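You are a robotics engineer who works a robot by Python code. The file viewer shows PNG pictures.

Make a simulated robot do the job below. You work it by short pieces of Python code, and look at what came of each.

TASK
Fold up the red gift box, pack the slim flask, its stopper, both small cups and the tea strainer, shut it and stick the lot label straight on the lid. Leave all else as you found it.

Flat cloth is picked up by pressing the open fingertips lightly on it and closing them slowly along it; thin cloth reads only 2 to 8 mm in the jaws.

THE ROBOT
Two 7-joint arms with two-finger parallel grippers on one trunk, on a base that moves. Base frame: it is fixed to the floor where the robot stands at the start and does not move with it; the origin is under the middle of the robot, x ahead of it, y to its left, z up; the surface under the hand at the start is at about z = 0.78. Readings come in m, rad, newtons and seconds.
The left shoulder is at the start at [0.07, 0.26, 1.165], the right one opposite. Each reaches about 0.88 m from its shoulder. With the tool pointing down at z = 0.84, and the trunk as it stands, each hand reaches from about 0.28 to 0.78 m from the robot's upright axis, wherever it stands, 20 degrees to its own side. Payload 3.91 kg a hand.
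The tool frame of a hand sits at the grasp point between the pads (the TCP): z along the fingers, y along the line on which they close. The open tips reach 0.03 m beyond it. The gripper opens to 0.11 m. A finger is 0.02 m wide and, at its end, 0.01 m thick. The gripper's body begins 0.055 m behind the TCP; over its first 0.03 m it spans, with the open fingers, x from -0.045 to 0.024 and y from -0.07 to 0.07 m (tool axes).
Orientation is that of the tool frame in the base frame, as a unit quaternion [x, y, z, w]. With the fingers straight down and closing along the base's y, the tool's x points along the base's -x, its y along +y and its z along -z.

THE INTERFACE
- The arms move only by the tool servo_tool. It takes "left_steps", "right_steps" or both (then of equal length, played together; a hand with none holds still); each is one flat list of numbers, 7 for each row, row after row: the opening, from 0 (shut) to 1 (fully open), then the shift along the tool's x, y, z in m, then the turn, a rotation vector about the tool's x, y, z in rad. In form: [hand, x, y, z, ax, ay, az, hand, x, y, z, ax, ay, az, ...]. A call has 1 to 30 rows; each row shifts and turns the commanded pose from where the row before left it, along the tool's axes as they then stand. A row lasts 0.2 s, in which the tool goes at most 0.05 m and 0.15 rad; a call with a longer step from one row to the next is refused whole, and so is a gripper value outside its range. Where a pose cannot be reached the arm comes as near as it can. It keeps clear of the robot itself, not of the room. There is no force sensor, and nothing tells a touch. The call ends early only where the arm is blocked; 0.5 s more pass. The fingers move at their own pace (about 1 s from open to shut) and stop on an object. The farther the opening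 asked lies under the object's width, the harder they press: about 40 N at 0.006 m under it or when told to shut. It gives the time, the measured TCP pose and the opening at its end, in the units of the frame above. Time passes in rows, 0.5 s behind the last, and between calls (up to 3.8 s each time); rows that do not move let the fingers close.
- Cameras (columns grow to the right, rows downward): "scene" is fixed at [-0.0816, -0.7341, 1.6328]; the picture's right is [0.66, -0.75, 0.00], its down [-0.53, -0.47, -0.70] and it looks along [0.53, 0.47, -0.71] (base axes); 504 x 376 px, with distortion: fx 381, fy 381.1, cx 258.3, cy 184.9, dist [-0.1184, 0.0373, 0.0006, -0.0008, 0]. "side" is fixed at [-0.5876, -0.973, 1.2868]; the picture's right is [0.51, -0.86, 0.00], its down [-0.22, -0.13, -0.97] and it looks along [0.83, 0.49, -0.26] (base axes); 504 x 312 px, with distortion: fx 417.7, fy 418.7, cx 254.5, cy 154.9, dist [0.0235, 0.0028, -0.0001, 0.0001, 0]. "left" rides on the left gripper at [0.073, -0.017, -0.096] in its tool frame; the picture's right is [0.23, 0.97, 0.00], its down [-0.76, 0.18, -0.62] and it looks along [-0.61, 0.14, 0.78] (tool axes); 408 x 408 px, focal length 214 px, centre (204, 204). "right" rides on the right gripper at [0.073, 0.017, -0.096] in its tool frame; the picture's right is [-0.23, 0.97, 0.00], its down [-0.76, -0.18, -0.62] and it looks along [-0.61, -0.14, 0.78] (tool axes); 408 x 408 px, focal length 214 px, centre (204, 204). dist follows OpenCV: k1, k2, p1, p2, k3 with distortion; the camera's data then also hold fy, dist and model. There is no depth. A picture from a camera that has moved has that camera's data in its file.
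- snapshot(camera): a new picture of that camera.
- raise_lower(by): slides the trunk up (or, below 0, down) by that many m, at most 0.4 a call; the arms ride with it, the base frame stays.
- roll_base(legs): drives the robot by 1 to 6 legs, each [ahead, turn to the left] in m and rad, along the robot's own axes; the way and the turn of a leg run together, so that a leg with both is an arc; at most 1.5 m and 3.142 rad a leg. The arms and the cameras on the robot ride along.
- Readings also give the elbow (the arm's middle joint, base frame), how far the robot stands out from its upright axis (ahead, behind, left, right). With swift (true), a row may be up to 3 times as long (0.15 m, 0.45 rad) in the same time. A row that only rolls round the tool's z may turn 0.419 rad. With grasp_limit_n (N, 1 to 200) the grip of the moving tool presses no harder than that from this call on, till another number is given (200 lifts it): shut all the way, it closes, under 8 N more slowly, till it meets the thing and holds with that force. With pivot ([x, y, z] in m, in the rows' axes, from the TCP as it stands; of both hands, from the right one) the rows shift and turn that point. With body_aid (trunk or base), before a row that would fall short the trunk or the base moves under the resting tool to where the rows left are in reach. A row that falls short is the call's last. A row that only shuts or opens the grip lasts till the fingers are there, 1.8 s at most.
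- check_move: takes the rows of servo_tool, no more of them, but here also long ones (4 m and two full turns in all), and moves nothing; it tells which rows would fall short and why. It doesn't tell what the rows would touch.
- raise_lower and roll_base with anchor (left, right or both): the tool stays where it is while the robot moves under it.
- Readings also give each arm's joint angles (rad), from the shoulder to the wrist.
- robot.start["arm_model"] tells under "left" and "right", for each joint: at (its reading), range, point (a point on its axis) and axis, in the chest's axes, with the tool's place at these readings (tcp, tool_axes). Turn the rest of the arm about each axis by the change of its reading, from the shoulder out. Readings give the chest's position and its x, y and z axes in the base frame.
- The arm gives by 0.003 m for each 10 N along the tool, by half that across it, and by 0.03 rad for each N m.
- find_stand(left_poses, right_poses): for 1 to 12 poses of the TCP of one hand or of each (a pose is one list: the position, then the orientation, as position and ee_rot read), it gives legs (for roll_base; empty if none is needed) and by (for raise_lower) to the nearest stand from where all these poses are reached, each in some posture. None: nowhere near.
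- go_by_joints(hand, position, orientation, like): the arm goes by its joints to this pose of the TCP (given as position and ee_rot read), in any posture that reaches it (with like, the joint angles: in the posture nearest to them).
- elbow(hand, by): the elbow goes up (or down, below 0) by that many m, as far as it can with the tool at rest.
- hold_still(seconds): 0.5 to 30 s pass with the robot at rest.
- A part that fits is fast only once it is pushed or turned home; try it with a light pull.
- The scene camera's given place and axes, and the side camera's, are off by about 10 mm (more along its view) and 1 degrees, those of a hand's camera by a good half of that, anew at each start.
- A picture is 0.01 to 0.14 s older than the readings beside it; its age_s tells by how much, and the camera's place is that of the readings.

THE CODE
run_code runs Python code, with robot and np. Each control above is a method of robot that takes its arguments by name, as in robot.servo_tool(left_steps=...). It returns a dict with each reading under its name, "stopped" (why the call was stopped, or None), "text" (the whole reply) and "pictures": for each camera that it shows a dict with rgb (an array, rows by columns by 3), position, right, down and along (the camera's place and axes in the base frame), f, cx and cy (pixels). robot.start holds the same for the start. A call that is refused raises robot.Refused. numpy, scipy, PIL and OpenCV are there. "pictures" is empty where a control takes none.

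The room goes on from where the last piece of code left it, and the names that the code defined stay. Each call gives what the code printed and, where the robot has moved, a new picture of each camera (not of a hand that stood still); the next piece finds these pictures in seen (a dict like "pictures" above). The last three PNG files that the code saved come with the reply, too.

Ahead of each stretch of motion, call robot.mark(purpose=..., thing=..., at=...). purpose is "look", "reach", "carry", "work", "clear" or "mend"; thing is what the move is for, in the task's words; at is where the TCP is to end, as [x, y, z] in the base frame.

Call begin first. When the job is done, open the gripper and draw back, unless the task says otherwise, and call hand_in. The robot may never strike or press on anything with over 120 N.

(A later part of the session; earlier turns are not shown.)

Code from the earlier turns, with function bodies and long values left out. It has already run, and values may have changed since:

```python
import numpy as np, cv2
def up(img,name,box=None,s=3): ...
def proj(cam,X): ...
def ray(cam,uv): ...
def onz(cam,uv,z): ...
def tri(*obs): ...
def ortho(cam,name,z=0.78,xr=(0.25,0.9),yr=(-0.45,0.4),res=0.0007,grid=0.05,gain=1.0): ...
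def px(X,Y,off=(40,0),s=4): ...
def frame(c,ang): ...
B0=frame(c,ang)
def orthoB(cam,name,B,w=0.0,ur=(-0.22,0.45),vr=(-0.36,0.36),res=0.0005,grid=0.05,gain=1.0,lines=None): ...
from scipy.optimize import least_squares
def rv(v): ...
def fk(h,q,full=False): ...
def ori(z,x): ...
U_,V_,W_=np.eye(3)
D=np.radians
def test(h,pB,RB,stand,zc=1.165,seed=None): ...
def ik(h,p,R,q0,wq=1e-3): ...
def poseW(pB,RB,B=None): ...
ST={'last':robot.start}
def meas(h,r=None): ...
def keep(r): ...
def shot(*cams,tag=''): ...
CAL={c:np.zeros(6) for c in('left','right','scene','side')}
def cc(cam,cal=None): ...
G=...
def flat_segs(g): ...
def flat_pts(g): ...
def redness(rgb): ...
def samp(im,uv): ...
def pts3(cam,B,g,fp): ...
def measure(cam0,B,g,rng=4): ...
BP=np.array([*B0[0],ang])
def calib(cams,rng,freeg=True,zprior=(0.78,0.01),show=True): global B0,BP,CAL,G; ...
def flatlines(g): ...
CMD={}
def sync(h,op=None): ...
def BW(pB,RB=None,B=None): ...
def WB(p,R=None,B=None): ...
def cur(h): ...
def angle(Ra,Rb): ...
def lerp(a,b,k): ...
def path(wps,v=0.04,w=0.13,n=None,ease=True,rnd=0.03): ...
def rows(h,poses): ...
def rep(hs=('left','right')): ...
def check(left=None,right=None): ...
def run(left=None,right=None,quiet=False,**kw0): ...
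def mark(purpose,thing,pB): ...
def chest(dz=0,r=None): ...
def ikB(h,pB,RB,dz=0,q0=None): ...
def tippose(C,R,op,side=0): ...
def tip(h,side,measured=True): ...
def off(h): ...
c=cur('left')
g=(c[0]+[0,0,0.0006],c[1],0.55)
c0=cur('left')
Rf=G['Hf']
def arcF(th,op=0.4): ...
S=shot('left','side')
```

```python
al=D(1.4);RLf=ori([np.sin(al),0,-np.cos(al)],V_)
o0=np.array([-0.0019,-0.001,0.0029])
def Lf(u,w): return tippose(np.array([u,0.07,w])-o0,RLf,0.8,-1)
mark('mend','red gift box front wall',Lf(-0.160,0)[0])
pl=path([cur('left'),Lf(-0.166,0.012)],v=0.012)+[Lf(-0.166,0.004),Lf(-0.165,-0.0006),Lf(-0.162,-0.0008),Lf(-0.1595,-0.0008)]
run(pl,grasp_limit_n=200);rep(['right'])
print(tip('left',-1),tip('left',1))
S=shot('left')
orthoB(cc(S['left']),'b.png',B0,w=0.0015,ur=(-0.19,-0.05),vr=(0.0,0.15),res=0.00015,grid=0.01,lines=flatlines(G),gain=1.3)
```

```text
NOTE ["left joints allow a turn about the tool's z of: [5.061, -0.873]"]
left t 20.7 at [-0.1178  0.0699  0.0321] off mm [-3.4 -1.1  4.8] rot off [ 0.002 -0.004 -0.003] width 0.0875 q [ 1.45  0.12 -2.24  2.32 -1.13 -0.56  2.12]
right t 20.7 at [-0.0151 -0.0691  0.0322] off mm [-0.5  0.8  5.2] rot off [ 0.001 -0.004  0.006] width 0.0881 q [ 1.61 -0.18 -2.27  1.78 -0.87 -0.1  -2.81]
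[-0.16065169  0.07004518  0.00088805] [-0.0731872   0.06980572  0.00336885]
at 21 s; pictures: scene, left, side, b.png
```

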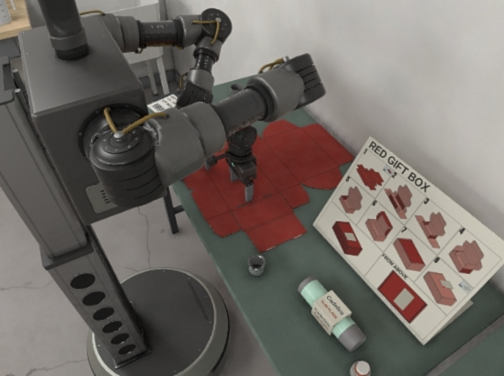

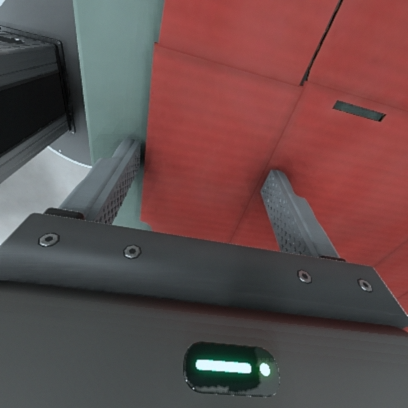

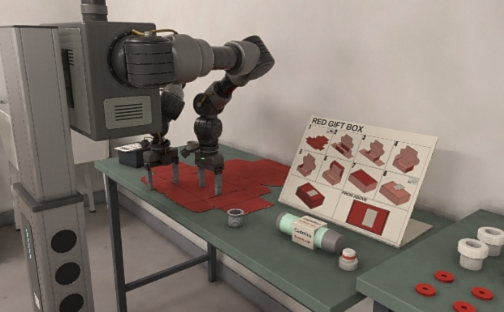

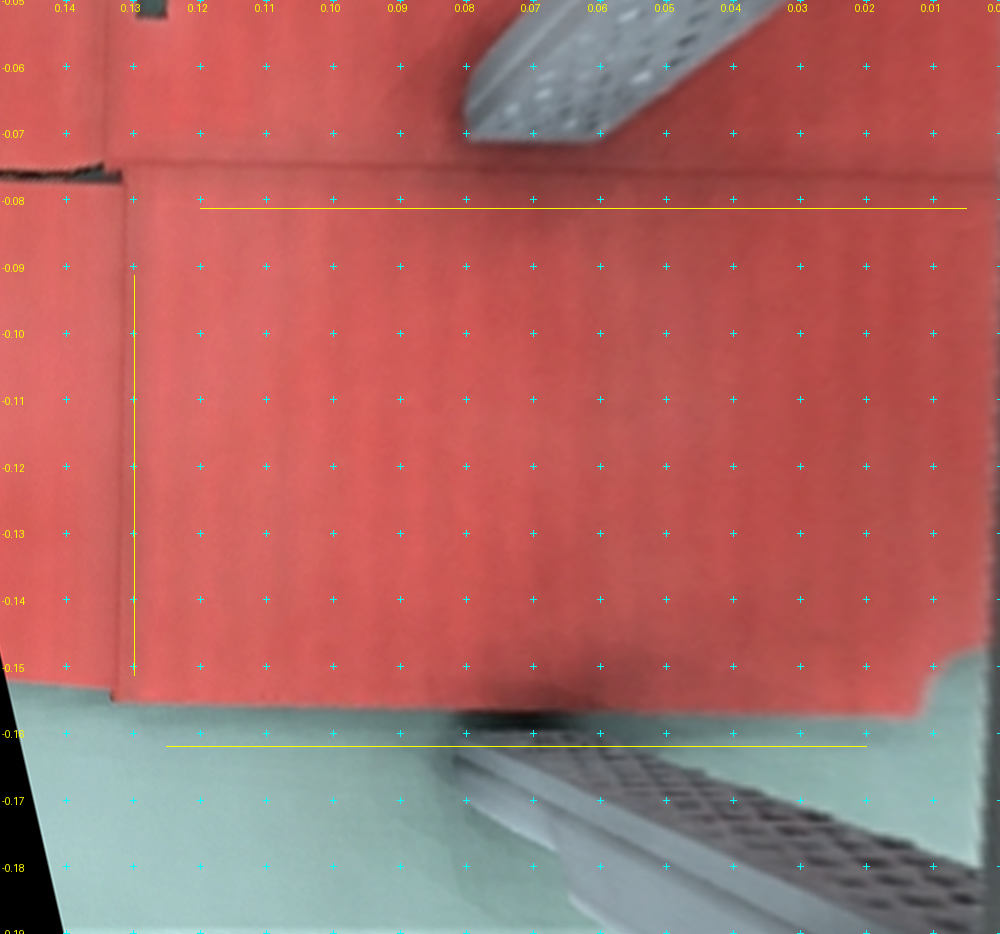

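```python
BF=frame(BP[:3],BP[3])   # the frame in which the blank lay at the start
def fitflat(cams,bp0,rngs=(6,3,2)):
    bp=np.array(bp0,float)
    for rng in rngs:
        obs=[(c,measure(c,frame(bp[:3],bp[3]),G,rng)) for c in cams];obs=[o for o in obs if len(o[1])>5]
        fp=flat_pts(G)
        def f(x):
            B=frame([x[0],x[1],0.78],x[2]);R=[]
            for (c,o),j in zip(obs,x[3:].reshape(-1,6)):
                cam=cc(c,{c['name']:CAL[c['name']]+j});X=pts3(cam,B,G,fp)[o[:,0].astype(int)]
                R.append(((proj(cam,X)-o[:,1:3])*o[:,3:5]).sum(1)/0.3)
                R.append(j/(np.array([5e-4]*3+[3e-3]*3) if c['name'] in('left','right') else 1e-5))
            return np.concatenate(R)
        s=least_squares(f,np.r_[bp[0],bp[1],bp[3],np.zeros(6*len(obs))],loss='soft_l1',x_scale=1e-3)
        bp=np.array([s.x[0],s.x[1],0.78,s.x[2]])
    print('fit',[(c['name'],len(o)) for c,o in obs],'shift in start frame',np.round(WB(bp[:3],B=BF),4),'turn',round(np.degrees(bp[3]-BP[3]),2))
    return bp
S=shot('scene','right','left')
b1=fitflat([S['scene']],BP)
b2=fitflat([S['right']],b1)
b3=fitflat([S['left']],b1)
print(WB(S['left']['position']),WB(meas('left')[0]+meas('left')[1]@np.array([0.073,-0.017,-0.096])))
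up(S['left']['rgb'],'a.png',(100,115,190,205),10)
```

```text
fit [('scene', 83)] shift in start frame [ 0.003  -0.0003  0.    ] turn -1.0
Traceback (most recent call last):
  File "code19", line 21, in <module>
    b2=fitflat([S['right']],b1)
  File "code19", line 15, in fitflat
    s=least_squares(f,np.r_[bp[0],bp[1],bp[3],np.zeros(6*len(obs))],loss='soft_l1',x_scale=1e-3)
  File "code19", line 14, in f
    return np.concatenate(R)
           ~~~~~~~~~~~~~~^^^
ValueError: need at least one array to concatenate
at 21 s; pictures: none, as the robot has not moved
```

```python
c0=cur('left');pre=0.0033+0.0022
def arcF(th,dw=0.0):
    t=D(th);return (c0[0]+np.array([Rf*(1-np.cos(t))+pre*np.cos(t)+0.0033*(1-np.cos(t)),0,Rf*np.sin(t)-(pre-0.0033)*np.sin(t)+dw]),c0[1],0.8)
mark('work','red gift box front wall',arcF(70)[0])
pl=[(c0[0]+[0.003,0,0.0003],c0[1],0.8),arcF(0,0.0005)]+[arcF(t) for t in(9,22,38,54,70)]
run(pl);rep(['right'])
print(tip('left',-1),tip('left',1))
S=shot('left','side','scene');up(S['left']['rgb'],'a.png',(60,0,400,260),4);up(np.clip(S['side']['rgb']*1.4,0,255).astype(np.uint8),'c.png',(100,100,310,240),6)
```

```text
NOTE ["left joints allow a turn about the tool's z of: [4.887, -0.873]"]
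left t 22.5 at [-0.0562  0.0711  0.1026] off mm [0.9 0.1 1.5] rot off [ 0.003  0.    -0.003] width 0.0877 q [ 1.66  0.22 -2.13  2.31 -1.11 -0.3   1.99]
right t 22.5 at [-0.0136 -0.0699  0.0333] off mm [ 1.  -0.1  6.3] rot off [-0.001 -0.004  0.002] width 0.0881 q [ 1.6  -0.18 -2.28  1.78 -0.87 -0.1  -2.81]
[-0.0993623   0.07129146  0.07157553] [-0.01168776  0.07105109  0.07367454]
at 23 s; pictures: scene, left, side, a.png, c.png
```

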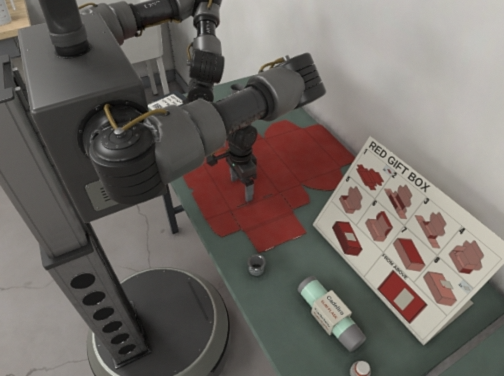

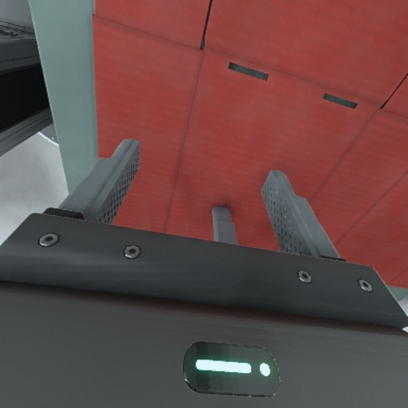

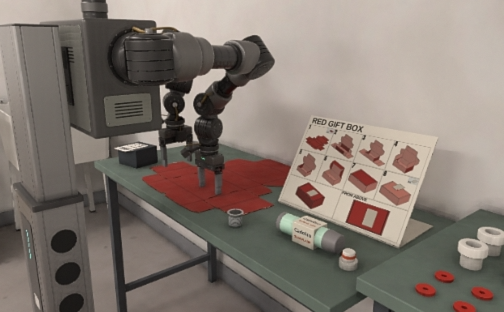

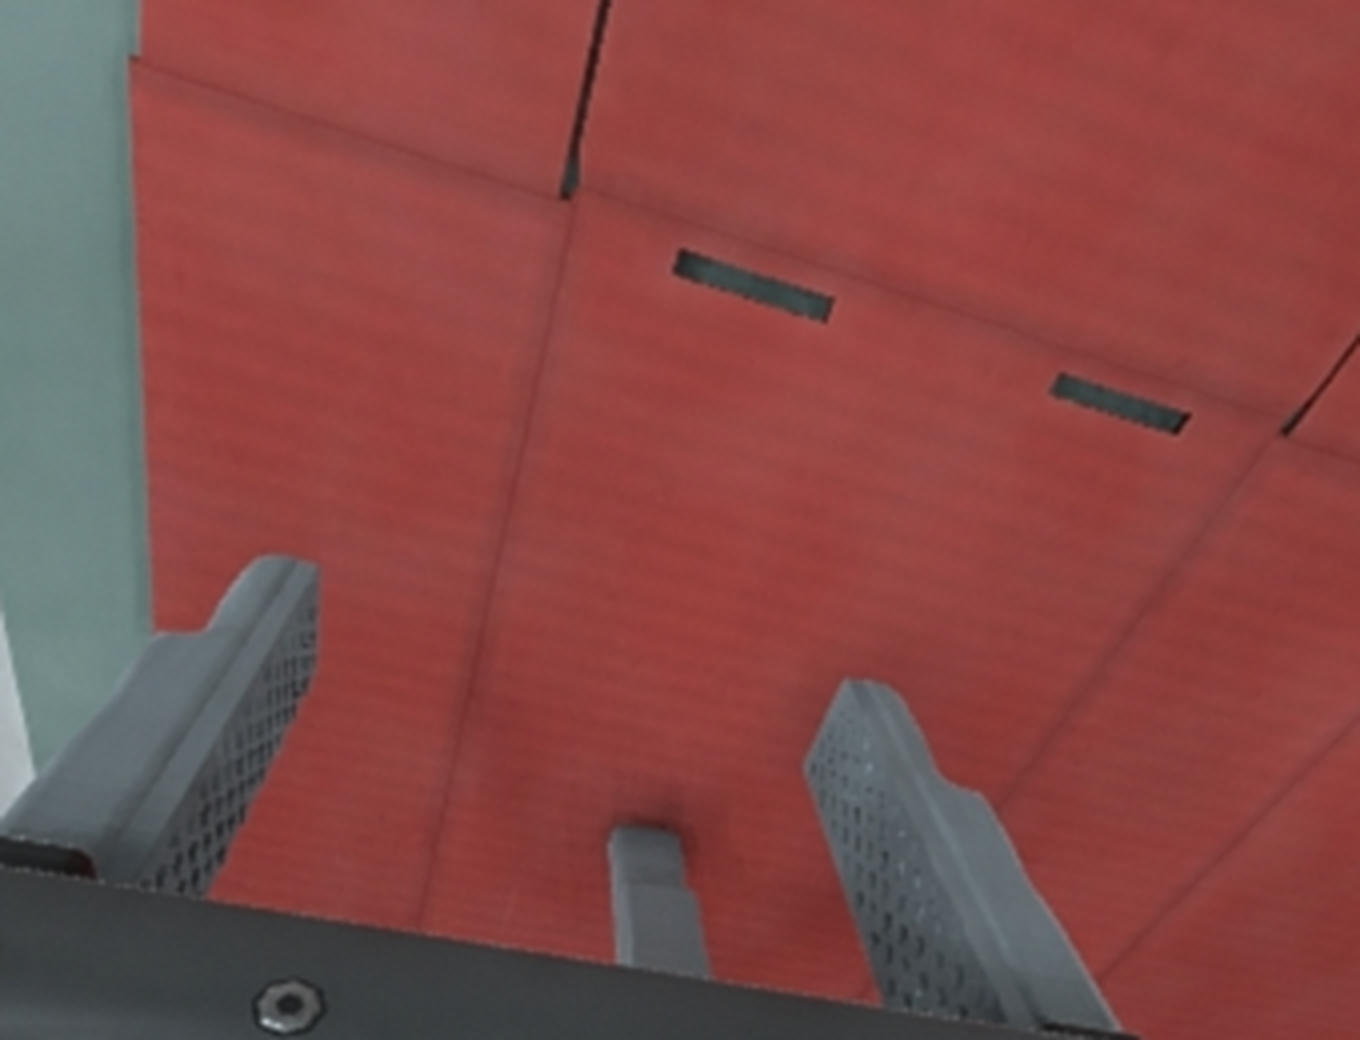

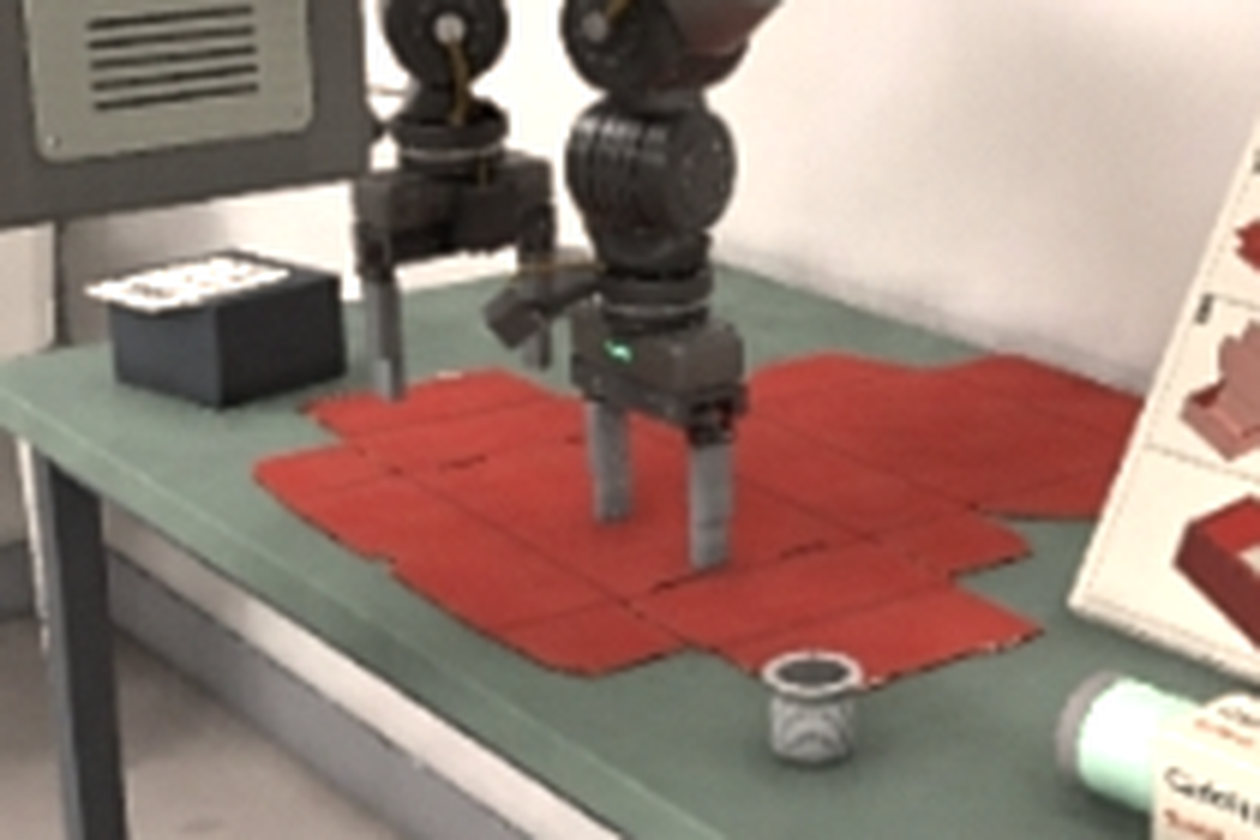

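```python
b1=fitflat([S['scene']],b1)
b3=fitflat([S['left']],b1)
S.update(shot('right'))
B1=frame(b1[:3],b1[3])
orthoB(cc(S['left']),'a.png',B1,w=0.0015,ur=(-0.22,0.15),vr=(-0.1,0.25),res=0.0004,lines=flatlines(G),gain=1.3)
orthoB(cc(S['right']),'b.png',B1,w=0.0015,ur=(-0.09,0.09),vr=(-0.2,0.0),res=0.0002,grid=0.01,lines=flatlines(G))
orthoB(cc(S['scene']),'c.png',B1,w=0.0015,ur=(-0.22,0.45),vr=(-0.4,0.36),res=0.0007,lines=flatlines(G),gain=1.4)
```

```text
fit [('scene', 84)] shift in start frame [ 0.006  -0.0012  0.    ] turn -2.09
fit [('left', 54)] shift in start frame [ 0.0066 -0.0011  0.    ] turn -2.07
at 23 s; pictures: a.png, b.png, c.png
```

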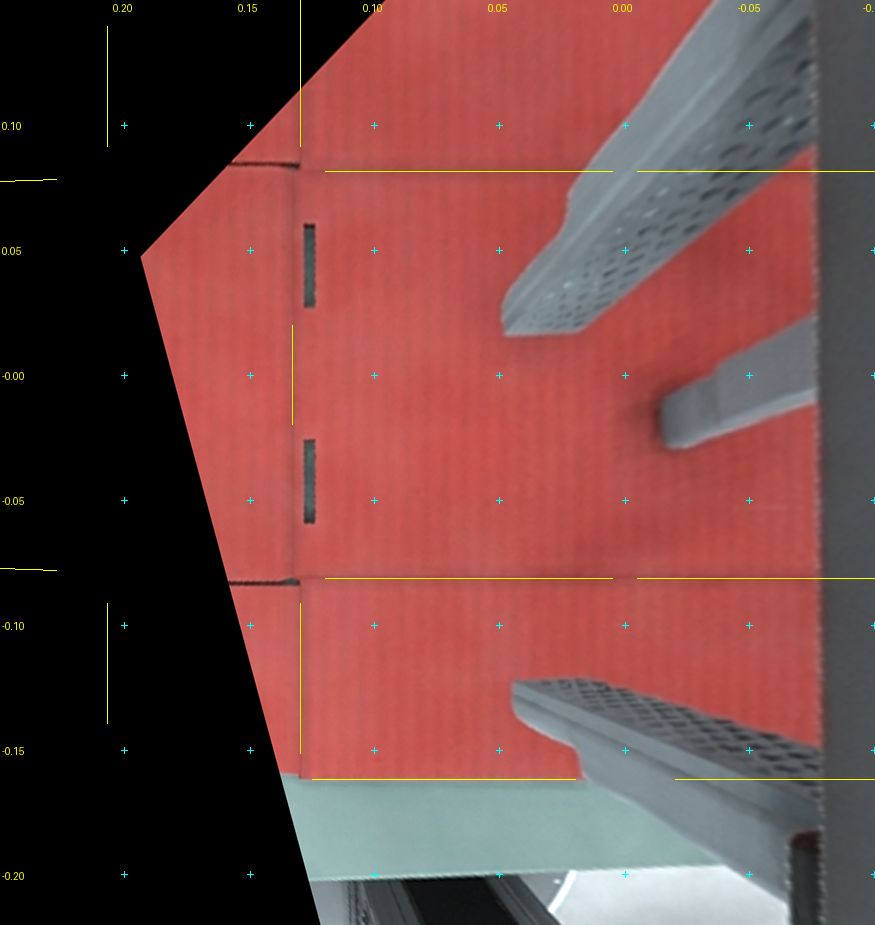

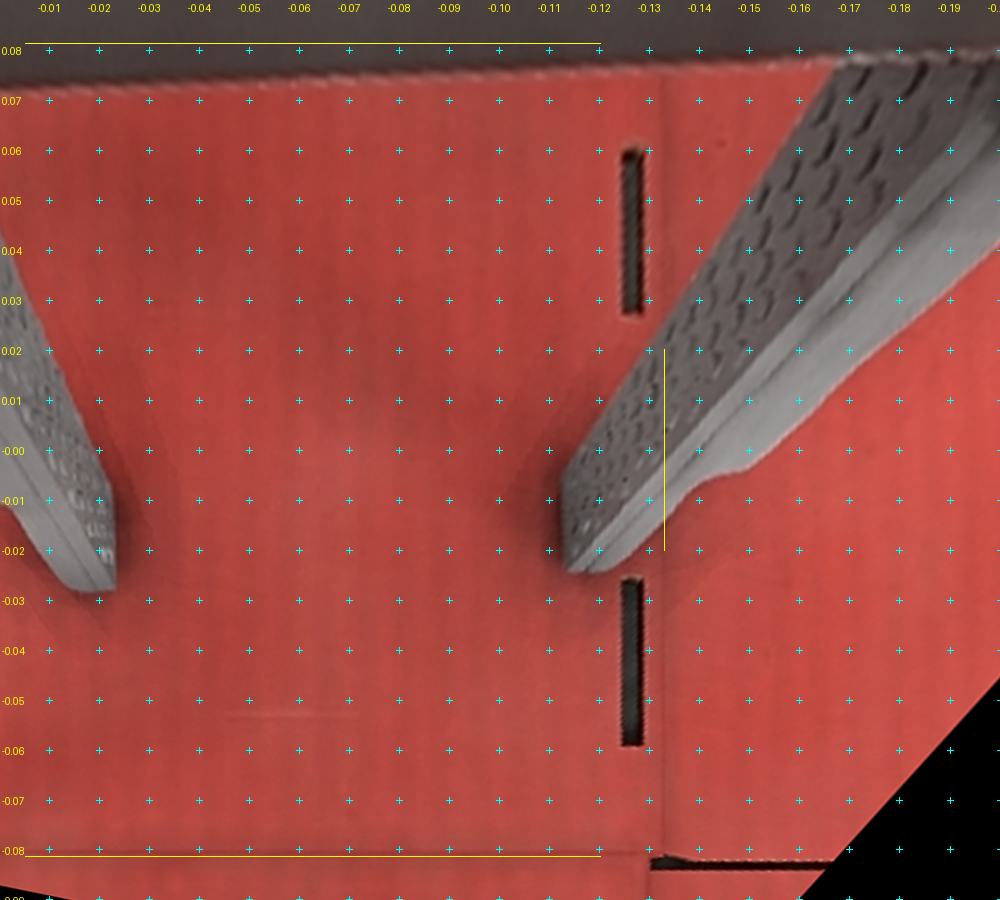

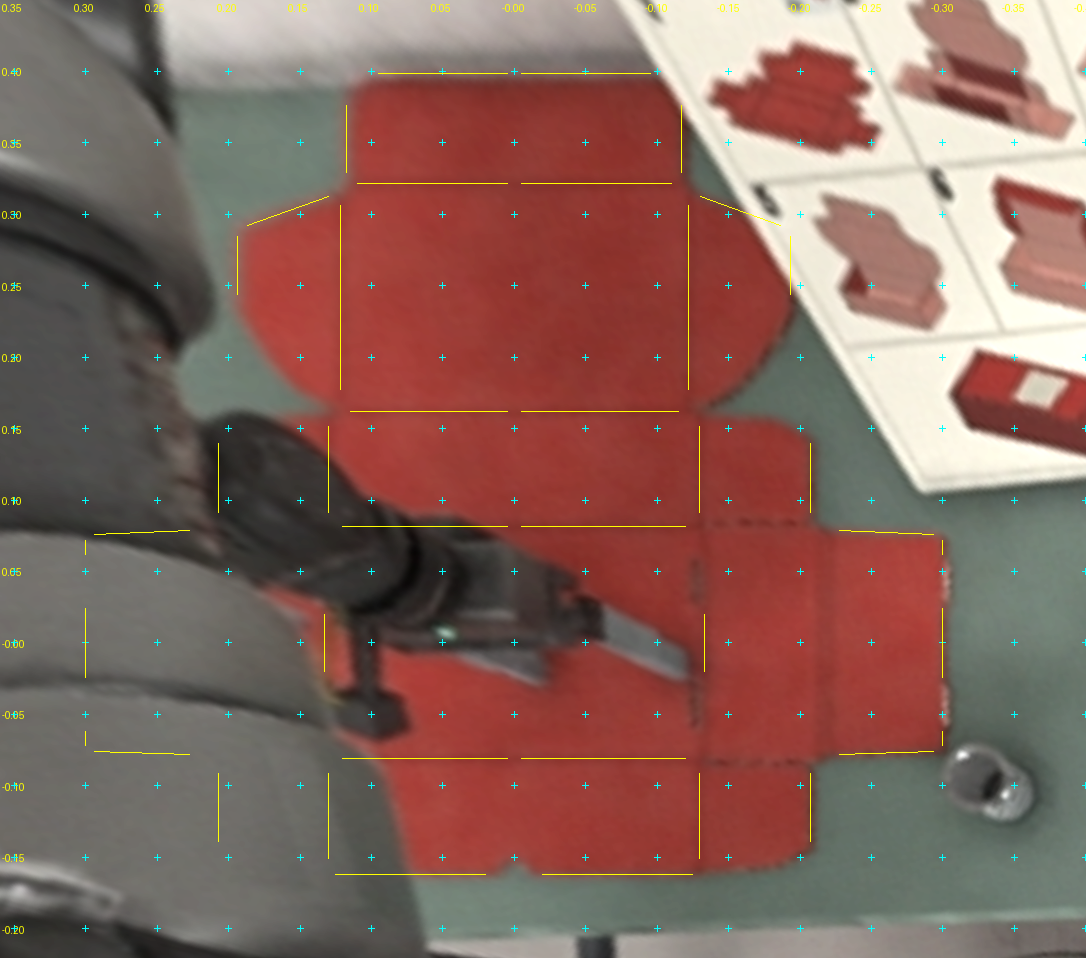

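```python
B0=frame(b1[:3],b1[3]);bp=b1.copy()
def Rt(al,roll=0,x=V_):   # fingers tilted forward by al (deg), top leaning to the left by roll
    return rv(D(al)*-V_)@rv(D(roll)*-U_)@ori(-W_,x)
print(np.round(Rt(25),2),np.round(Rt(0,20),2))
a_,Hf=G['a'],G['Hf']
def EF(th,v=0.07): return np.array([-a_-Hf*np.cos(D(th)),v,0.001+Hf*np.sin(D(th))])
def scoop(th,d,gap=0,al=25,v=0.07,op=1.0):
    R=Rt(al);return tippose(EF(th,v)+d*R[:,2]-gap*R[:,1],R,op,-1)
rob=WB(np.r_[ST['last']['robot x, y, heading'][:2],0.78]);print('robot in blank frame',rob)
for al in(20,25,30):
  for v in (0.05,0.08):
    pl=path([cur('left'),scoop(0,-0.01,0.006,al,v),scoop(0,0.033,0.004,al,v)])+[scoop(t,0.033,0,al,v) for t in range(8,70,8)]
    print(al,v,end=' ');check(pl)
```

```text
[[ 0.    0.91  0.42]
 [ 1.    0.    0.  ]
 [ 0.    0.42 -0.91]] [[ 0.    1.    0.  ]
 [ 0.94  0.   -0.34]
 [-0.34  0.   -0.94]]
robot in blank frame [-0.40870467 -0.08038711  0.        ]
20 0.05 CHECK: every row is in reach
20 0.08 CHECK: every row is in reach
25 0.05 CHECK: left hand would fall short: row 4 (row 4: joint 2, 4, 5, 7 at its end (1 is at the shoulder); short by 0.008 m and 0.035 rad; another posture of the arm reaches the last pose; with body_aid the robot looks for a place from which the rows are in reach)
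25 0.08 CHECK: left hand would fall short: row 4 (row 4: joint 3, 4 at its end (1 is at the shoulder); short by 0.015 m and 0.087 rad; another posture of the arm reaches the last pose; with body_aid the robot looks for a place from which the rows are in reach)
30 0.05 CHECK: left hand would fall short: row 4, 5 (row 4: joint 2, 4, 7 at its end (1 is at the shoulder); short by 0.017 m and 0.105 rad; another posture of the arm reaches the last pose; with body_aid the robot looks for a place from which the rows are in reach)
30 0.08 CHECK: left hand would fall short: row 3, 4 (row 3: joint 3, 4 at its end (1 is at the shoulder); short by 0.005 m and 0.017 rad; another posture of the arm reaches the last pose; with body_aid the robot looks for a place from which the rows are in reach)
at 23 s; pictures: scene, side
```

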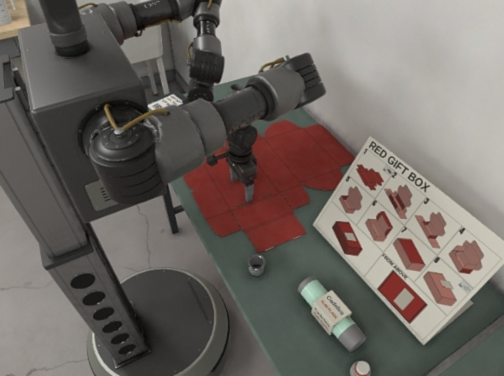

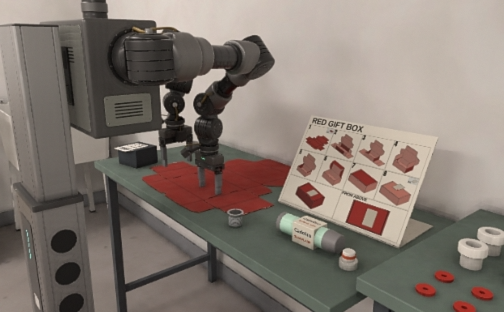

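```python
def resync_after_base(old):
    """the aims ride with the base: carry them over by the change of the base's pose"""
    n=ST['last']['robot x, y, heading'];dth=n[2]-old[2];Rz=rv([0,0,dth])
    for h in CMD:
        CMD[h][0]=Rz@(CMD[h][0]-np.r_[old[:2],0])+np.r_[n[:2],0];CMD[h][1]=Rz@CMD[h][1]
old=np.array(ST['last']['robot x, y, heading'])
mark('work','red gift box',cur('right')[0]+[-0.165,0,0])
r=keep(robot.roll_base(legs=[[-0.165,0]]));print(r['text'])
resync_after_base(old);rep()
S=shot('left','right','scene','side')
```

```text
time_s: 24.5
left_position: [0.4773, 0.0036, 0.8816]
left_ee_rot: [0.817, 0.576, 0.007, 0.011]
left_width: 0.0877
left_joint angles: [1.66, 0.227, -2.135, 2.307, -1.105, -0.311, 1.988]
left_elbow: [0.6321, 0.1398, 1.2554]
right_position: [0.4732, -0.1427, 0.8153]
right_ee_rot: [0.167, 0.986, -0.002, 0.002]
right_width: 0.0882
right_joint angles: [1.609, -0.18, -2.272, 1.772, -0.869, -0.098, -2.813]
right_elbow: [0.4629, -0.3166, 1.2332]
trunk travel left (down, up): [-0.751, 0.189]
robot x, y, heading: [0.1038, -0.0137, -0.338]
stands out: [0.515, 0.284, 0.401, 0.326]
chest position: [0.1057, -0.0135, 1.2404]
chest axes: [[0.9427, -0.3337, -0.001], [0.3337, 0.9427, -0.0002], [0.001, -0.0002, 1.0]]
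stopped in leg 1: the robot was blocked; the commanded pose is now the measured one
left t 24.5 at [-0.0919  0.0675  0.1016] off mm [-0.5 -0.1  0.5] rot off [-0.001 -0.002 -0.012] width 0.0877 q [ 1.66  0.23 -2.13  2.31 -1.1  -0.31  1.99]
right t 24.5 at [-0.0425 -0.0703  0.0353] off mm [0.5 1.1 8.3] rot off [-0.003 -0.005 -0.005] width 0.0882 q [ 1.61 -0.18 -2.27  1.77 -0.87 -0.1  -2.81]
at 25 s; pictures: scene, right, left, side
```

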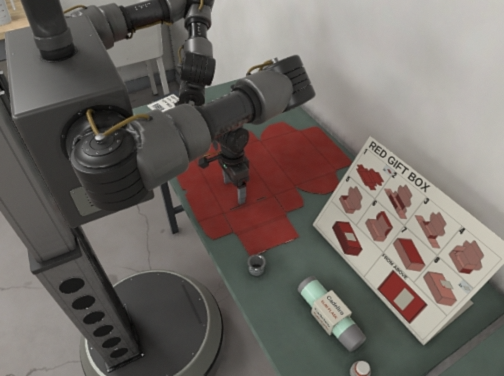

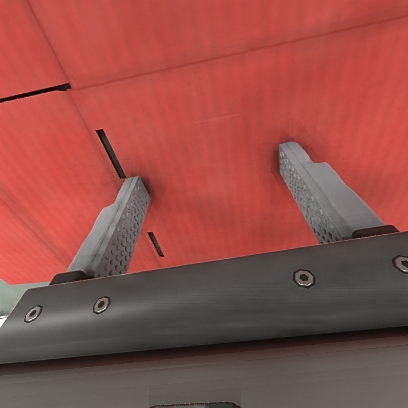

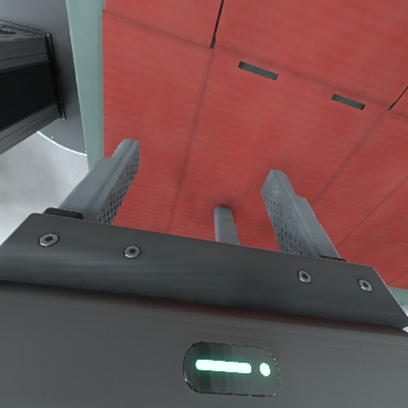

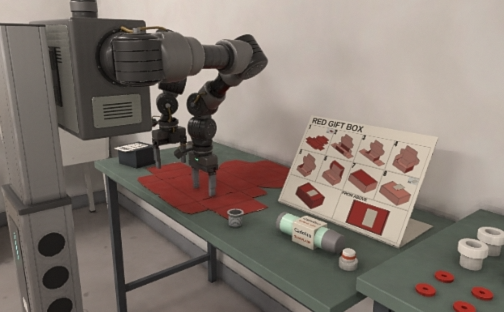

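```python
b1=fitflat([S['scene']],b1+np.r_[-0.02*np.cos(b1[3]),-0.02*np.sin(b1[3]),0,0])
mark('reach','red gift box',WB(meas('right')[0]))
r=keep(robot.roll_base(legs=[[-0.157,0]],anchor='right'));print(r['text'])
sync('left');sync('right')
S=shot('left','right','scene','side')
b1=fitflat([S['scene']],b1);B0=frame(b1[:3],b1[3]);rep()
rob=WB(np.r_[ST['last']['robot x, y, heading'][:2],0.78]);print('robot in blank frame',rob)
```

```text
fit [('scene', 105)] shift in start frame [-0.0143 -0.0011  0.    ] turn -3.13
time_s: 27.8
left_position: [0.3646, 0.0446, 0.8829]
left_ee_rot: [0.817, 0.576, 0.007, 0.011]
left_width: 0.0877
left_joint angles: [1.634, 0.225, -2.145, 2.288, -1.1, -0.33, 1.969]
left_elbow: [0.5161, 0.182, 1.2582]
right_position: [0.476, -0.1446, 0.8139]
right_ee_rot: [0.167, 0.986, -0.002, 0.002]
right_width: 0.0882
right_joint angles: [1.644, -0.253, -2.512, 1.34, -0.637, 0.253, -3.03]
right_elbow: [0.3492, -0.2566, 1.2511]
trunk travel left (down, up): [-0.761, 0.179]
robot x, y, heading: [-0.0119, 0.0271, -0.336]
stands out: [0.56, 0.284, 0.401, 0.329]
chest position: [-0.0099, 0.0276, 1.2515]
chest axes: [[0.9425, -0.3342, -0.0006], [0.3342, 0.9425, -0.0002], [0.0006, 0.0, 1.0]]
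cut short: leg 1
fit [('scene', 126)] shift in start frame [-0.0143 -0.0012  0.    ] turn -3.15
left t 27.8 at [-0.1927  0.0619  0.1029] off mm [0. 0. 0.] rot off [0. 0. 0.] width 0.0877 q [ 1.63  0.22 -2.14  2.29 -1.1  -0.33  1.97]
right t 27.8 at [-0.0177 -0.0707  0.0339] off mm [0. 0. 0.] rot off [0. 0. 0.] width 0.0882 q [ 1.64 -0.25 -2.51  1.34 -0.64  0.25 -3.03]
robot in blank frame [-0.53418067 -0.09763502  0.        ]
at 28 s; pictures: scene, left, side
```

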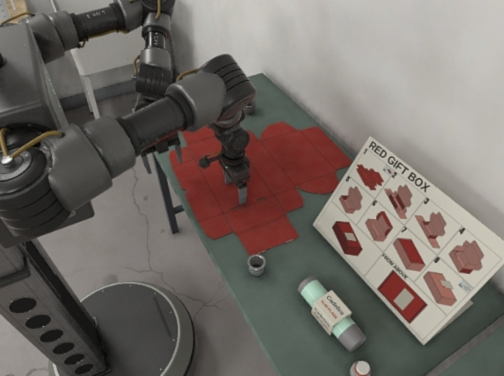

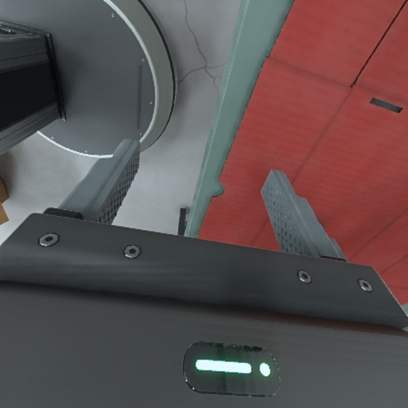

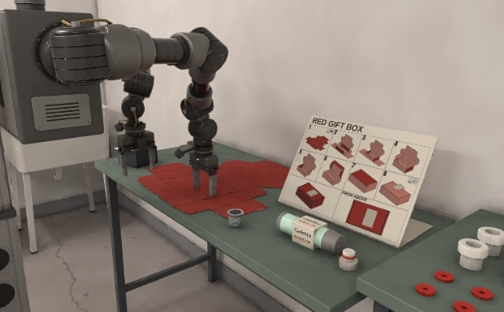

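```python
bt=np.r_[BW([-0.152,0,0],B=BF),BP[3]];BT=frame(bt[:3],bt[3])
pR,RR,_=cur('right');pR=np.array([pR[0],pR[1],0.0275]);RR=ori(-W_,RR[:,0])
def inB(pose,B): 
    p,R=BW(pose[0],pose[1],B);p,R=WB(p,R);return (p,R,pose[2])
N=9;sp=np.ones(N);sp[0]=sp[-1]=0.4;ks=np.cumsum(sp)/sp.sum()
pr=[(pR+[0,0,0.003],RR,0.8),(pR,RR,0.8)]
for k in ks:
    b=b1+(bt-b1)*np.array([k,k,0,k*k]);pr.append(inB((pR,RR,0.8),frame(b[:3],b[3])))
gl=inB(scoop(0,-0.02,0.006,20,0.065),BT)
pl=path([cur('left'),gl],n=len(pr))
r=check(pl,pr)
r2=check(pl+[inB(x,BT) for x in [scoop(0,0.03,0.004,20,0.065)]+[scoop(t,0.03,0,20,0.065) for t in range(8,75,8)]],pr)
if 'short' not in r['text']:
    mark('work','red gift box',pr[-1][0])
    run(pl,pr)
    S=shot('left','right','scene','side')
    b1=fitflat([S['scene']],bt);b3=fitflat([S['left']],b1)
```

```text
CHECK: left hand would fall short: row 10, 11 (row 10: joint 2, 3, 4, 7 at its end (1 is at the shoulder); short by 0.005 m and 0.017 rad; the last pose is in reach with the trunk moved by 0.05 m; with body_aid the robot looks for a place from which the rows are in reach)
CHECK: left hand would fall short: row 10, 11 (row 10: joint 2, 3, 4, 7 at its end (1 is at the shoulder); short by 0.005 m and 0.017 rad; another posture of the arm reaches the last pose; with body_aid the robot looks for a place from which the rows are in reach)
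at 28 s; pictures: scene, side
```

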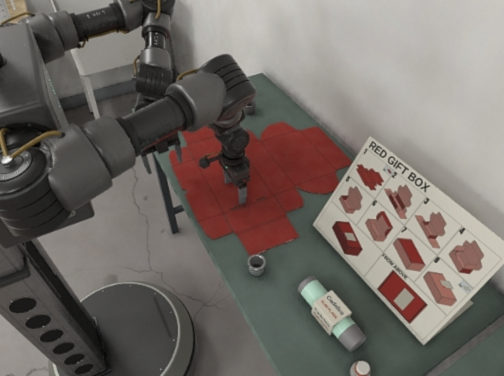

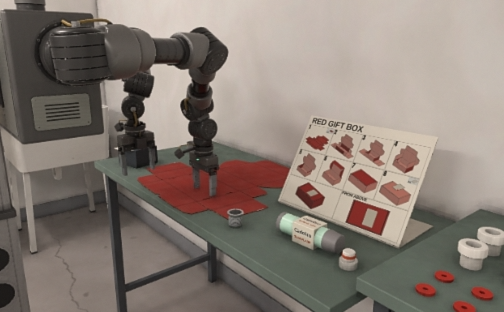

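```python
bt=np.r_[BW([-0.115,0,0],B=BF),BP[3]];BT=frame(bt[:3],bt[3])
N=7;sp=np.ones(N);sp[0]=sp[-1]=0.4;ks=np.cumsum(sp)/sp.sum()
pr=[(pR+[0,0,0.003],RR,0.8),(pR,RR,0.8)]
for k in ks:
    b=b1+(bt-b1)*np.array([k,k,0,k*k]);pr.append(inB((pR,RR,0.8),frame(b[:3],b[3])))
gl=inB(scoop(0,-0.015,0.008,22,0.065),BT)
pl=path([cur('left'),gl],n=len(pr))
r=check(pl,pr)
r2=check(pl+[inB(x,BT) for x in [scoop(0,0.03,0.004,22,0.065)]+[scoop(t,0.03,0,22,0.065) for t in range(8,75,8)]],pr)
if 'short' not in r['text']:
    mark('work','red gift box',pr[-1][0])
    run(pl,pr)
    S=shot('left','right','scene','side')
    b1=fitflat([S['scene']],bt);b3=fitflat([S['left']],b1)
```

```text
CHECK: every row is in reach
CHECK: every row is in reach
NOTE ["left joints allow a turn about the tool's z of: [5.934, 0.0]", "right joints allow a turn about the tool's z of: [6.109, -0.175]"]
left t 29.9 at [-0.2406  0.0524  0.0593] off mm [-1.4 -0.7 -1. ] rot off [ 0.    -0.001 -0.   ] width 0.1088 q [ 1.46 -0.36 -2.56  2.43 -1.44 -0.89  2.97]
right t 29.9 at [-0.1135 -0.0765  0.0343] off mm [ 0.8 -0.6  6.8] rot off [ 0.    -0.008 -0.002] width 0.0882 q [ 1.6  -0.19 -2.34  1.66 -0.8  -0.04 -2.95]
fit [('scene', 160)] shift in start frame [-0.0963  0.0003  0.    ] turn -1.01
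fit [('left', 67)] shift in start frame [-0.0957  0.0007  0.    ] turn -1.01
at 30 s; pictures: scene, right, left, side
```

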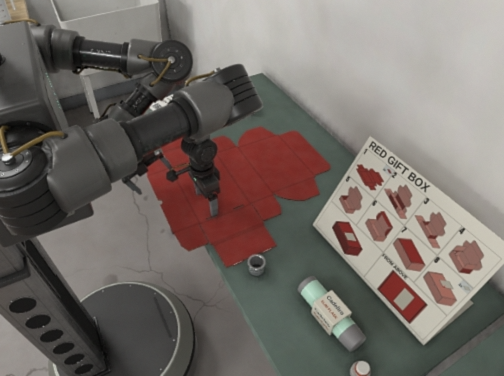

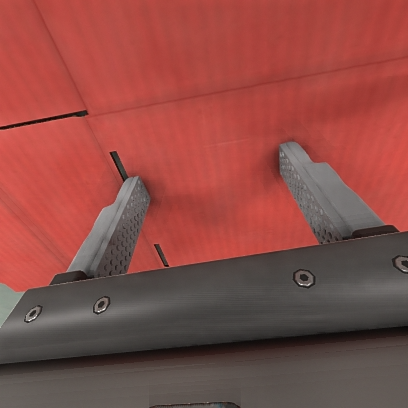

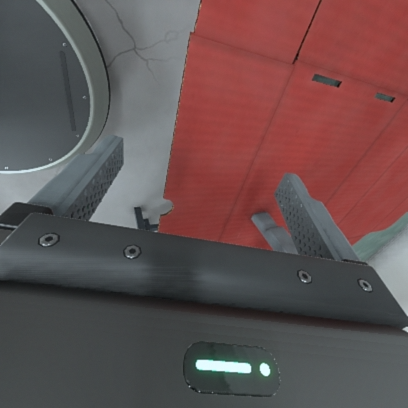

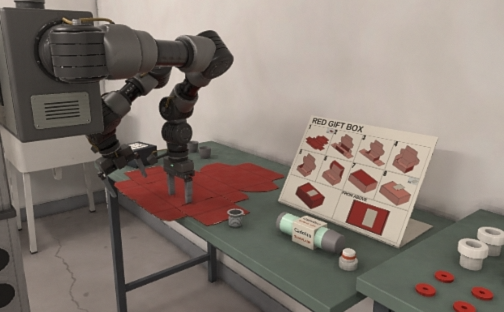

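```python
B0=frame(b1[:3],b1[3]);rep();print(ST['last']['chest position'],ST['last']['robot x, y, heading'])
def camfix(cam0,B,rngs=(4,3,2)):
    """shift (in box axes) of the camera that makes the picture fit the flat blank"""
    d=np.zeros(6)
    def mk(d):
        o=dict(cam0);o['position']=cam0['position']+B[1]@d[:3];R=rv(B[1]@d[3:])
        for k in('right','down','along'): o[k]=R@cam0[k]
        return o
    fp=flat_pts(G)
    for rng in rngs:
        o=measure(mk(d),B,G,rng)
        def f(x):
            cam=cc(mk(x));X=pts3(cam,B,G,fp)[o[:,0].astype(int)]
            return np.r_[((proj(cam,X)-o[:,1:3])*o[:,3:5]).sum(1)/0.3,x/np.array([3e-3]*3+[3e-3]*3)]
        d=least_squares(f,d,loss='soft_l1',x_scale=1e-3).x
    print(cam0['name'],len(o),np.round(d,4));return d
camfix(S['left'],B0)
orthoB(cc(S['right']),'b.png',B0,w=0.0015,ur=(-0.15,0.07),vr=(-0.22,0.02),res=0.0002,grid=0.01,lines=flatlines(G))
orthoB(cc(S['left']),'a.png',B0,w=0.0015,ur=(-0.25,0.15),vr=(-0.1,0.25),res=0.0004,lines=flatlines(G),gain=1.3)
c,Rc=chest()
for h in('left','right'):
    p,R=fk(h,ST['last'][h+'_joint angles']);print(c+Rc@p-meas(h)[0])
```

```text
left t 29.9 at [-0.1564  0.0613  0.0593] off mm [-1.4 -0.6 -1. ] rot off [ 0.    -0.001 -0.   ] width 0.1088 q [ 1.46 -0.36 -2.56  2.43 -1.44 -0.89  2.97]
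right t 29.9 at [-0.0343 -0.0723  0.0343] off mm [ 0.8 -0.6  6.8] rot off [-0.    -0.008 -0.002] width 0.0882 q [ 1.6  -0.19 -2.34  1.66 -0.8  -0.04 -2.95]
[-0.0104, 0.0291, 1.2561] [-0.0118, 0.0271, -0.336]
left 65 [-0.0002 -0.0005 -0.0013  0.0006 -0.0016 -0.0003]
[-0.00041577  0.00190123  0.00200315]
[-2.72153126e-04  1.81892819e-03  9.09947066e-05]
at 30 s; pictures: b.png, a.png
```

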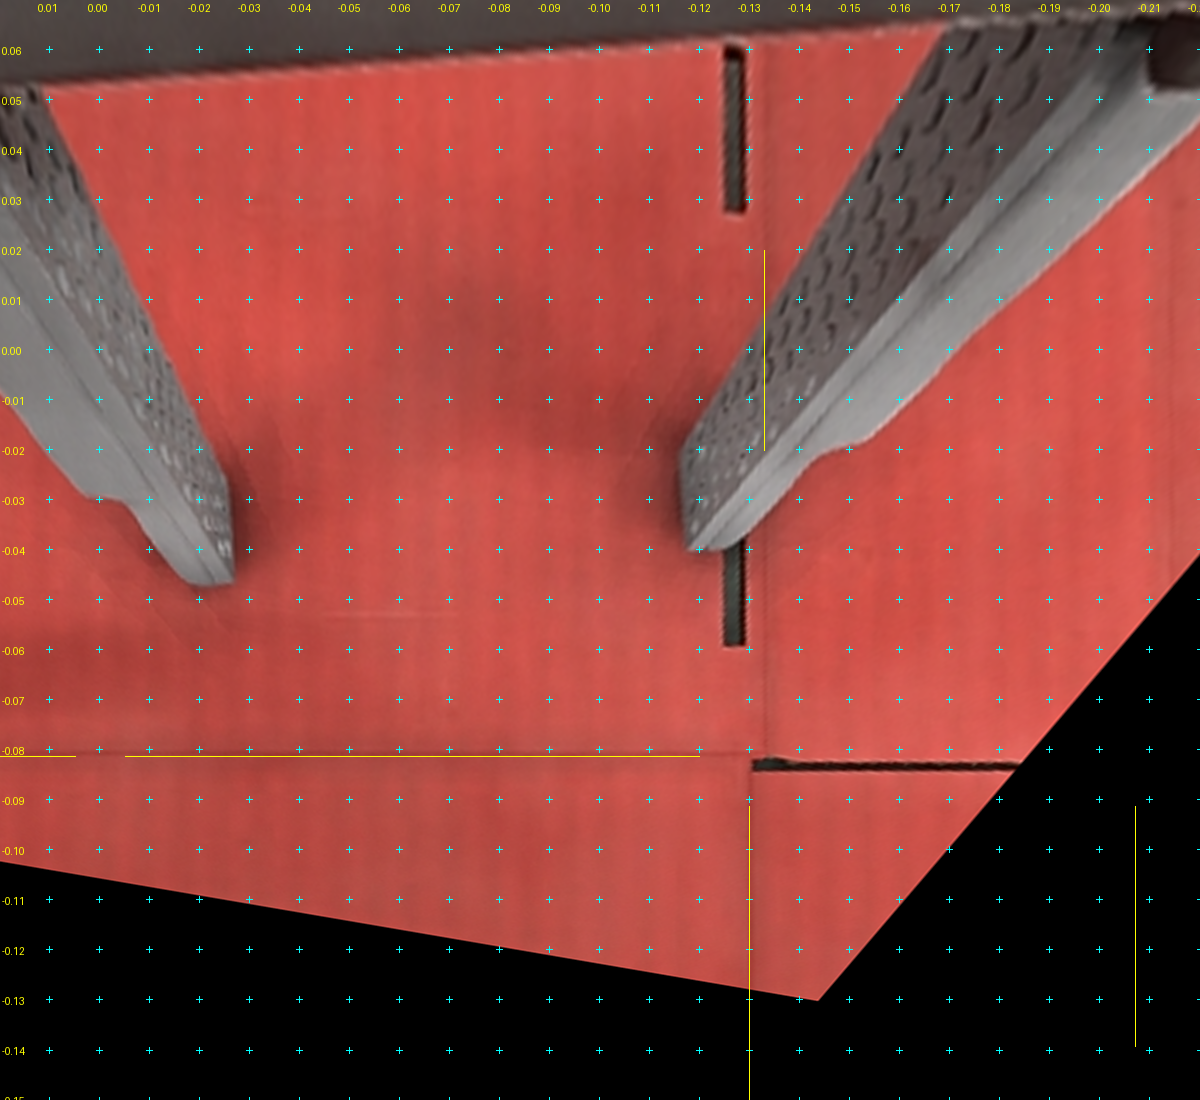

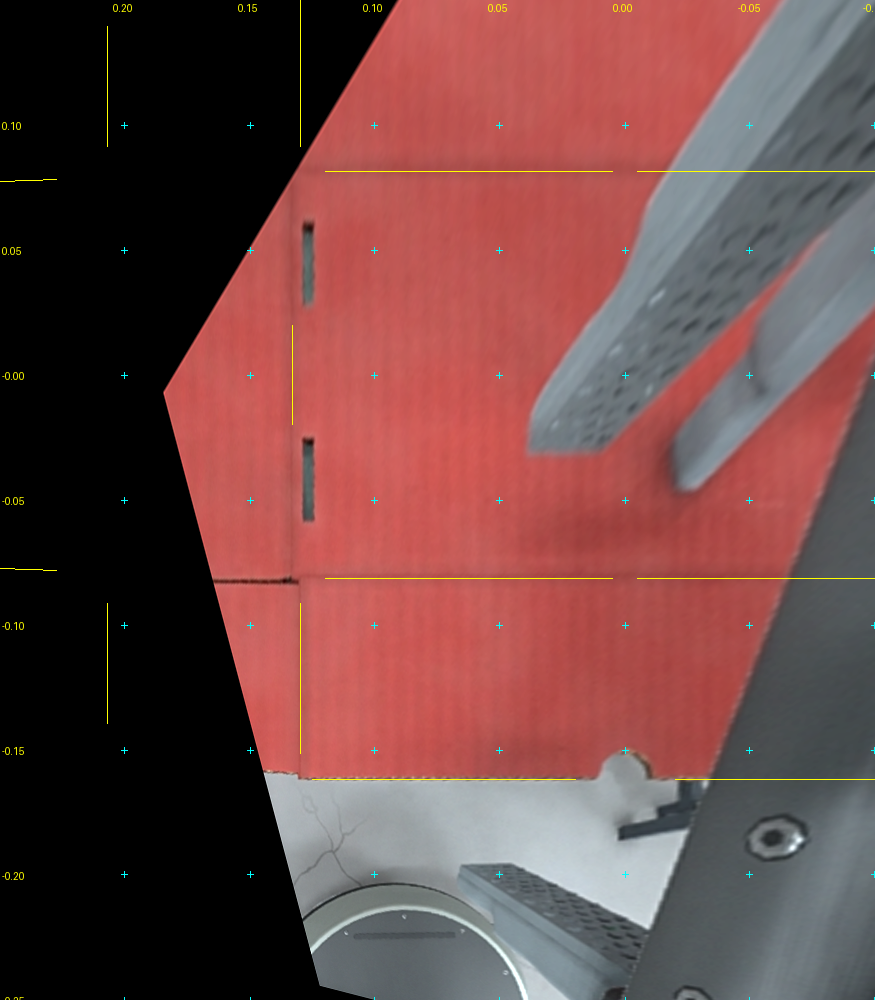

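```python
cR_=cur('right');hr=(cR_[0]+[0,0,-0.003],cR_[1],cR_[2])
pl=path([cur('left'),scoop(0,0.005,0.007,22,0.065),scoop(0,0.032,0.003,22,0.065)],v=0.02,rnd=0)
pl+=[scoop(t,d,0,22,0.065) for t,d in((4,0.031),(11,0.029),(20,0.027),(30,0.025),(41,0.025),(50,0.027))]
mark('work','red gift box front wall',pl[-1][0])
r=check(pl,[hr])
if 'short' not in r['text']:
    run(pl,[hr])
    S=shot('left','right','scene','side');up(np.clip(S['side']['rgb']*1.4,0,255).astype(np.uint8),'c.png',(70,100,310,240),6)
```

```text
CHECK: every row is in reach
NOTE ["left joints allow a turn about the tool's z of: [5.236, -0.698]", "right joints allow a turn about the tool's z of: [6.109, -0.175]"]
left t 32.5 at [-0.0882  0.0644  0.086 ] off mm [-4.9 -0.6 -0.2] rot off [ 0.001  0.004 -0.004] width 0.1094 q [ 1.6   0.   -2.34  2.33 -1.23 -0.78  2.31]
right t 32.5 at [-0.0348 -0.0723  0.0342] off mm [ 0.3 -0.6  9.7] rot off [-0.    -0.008 -0.002] width 0.0881 q [ 1.6  -0.19 -2.34  1.66 -0.8  -0.04 -2.95]
at 32 s; pictures: scene, left, side, c.png
```

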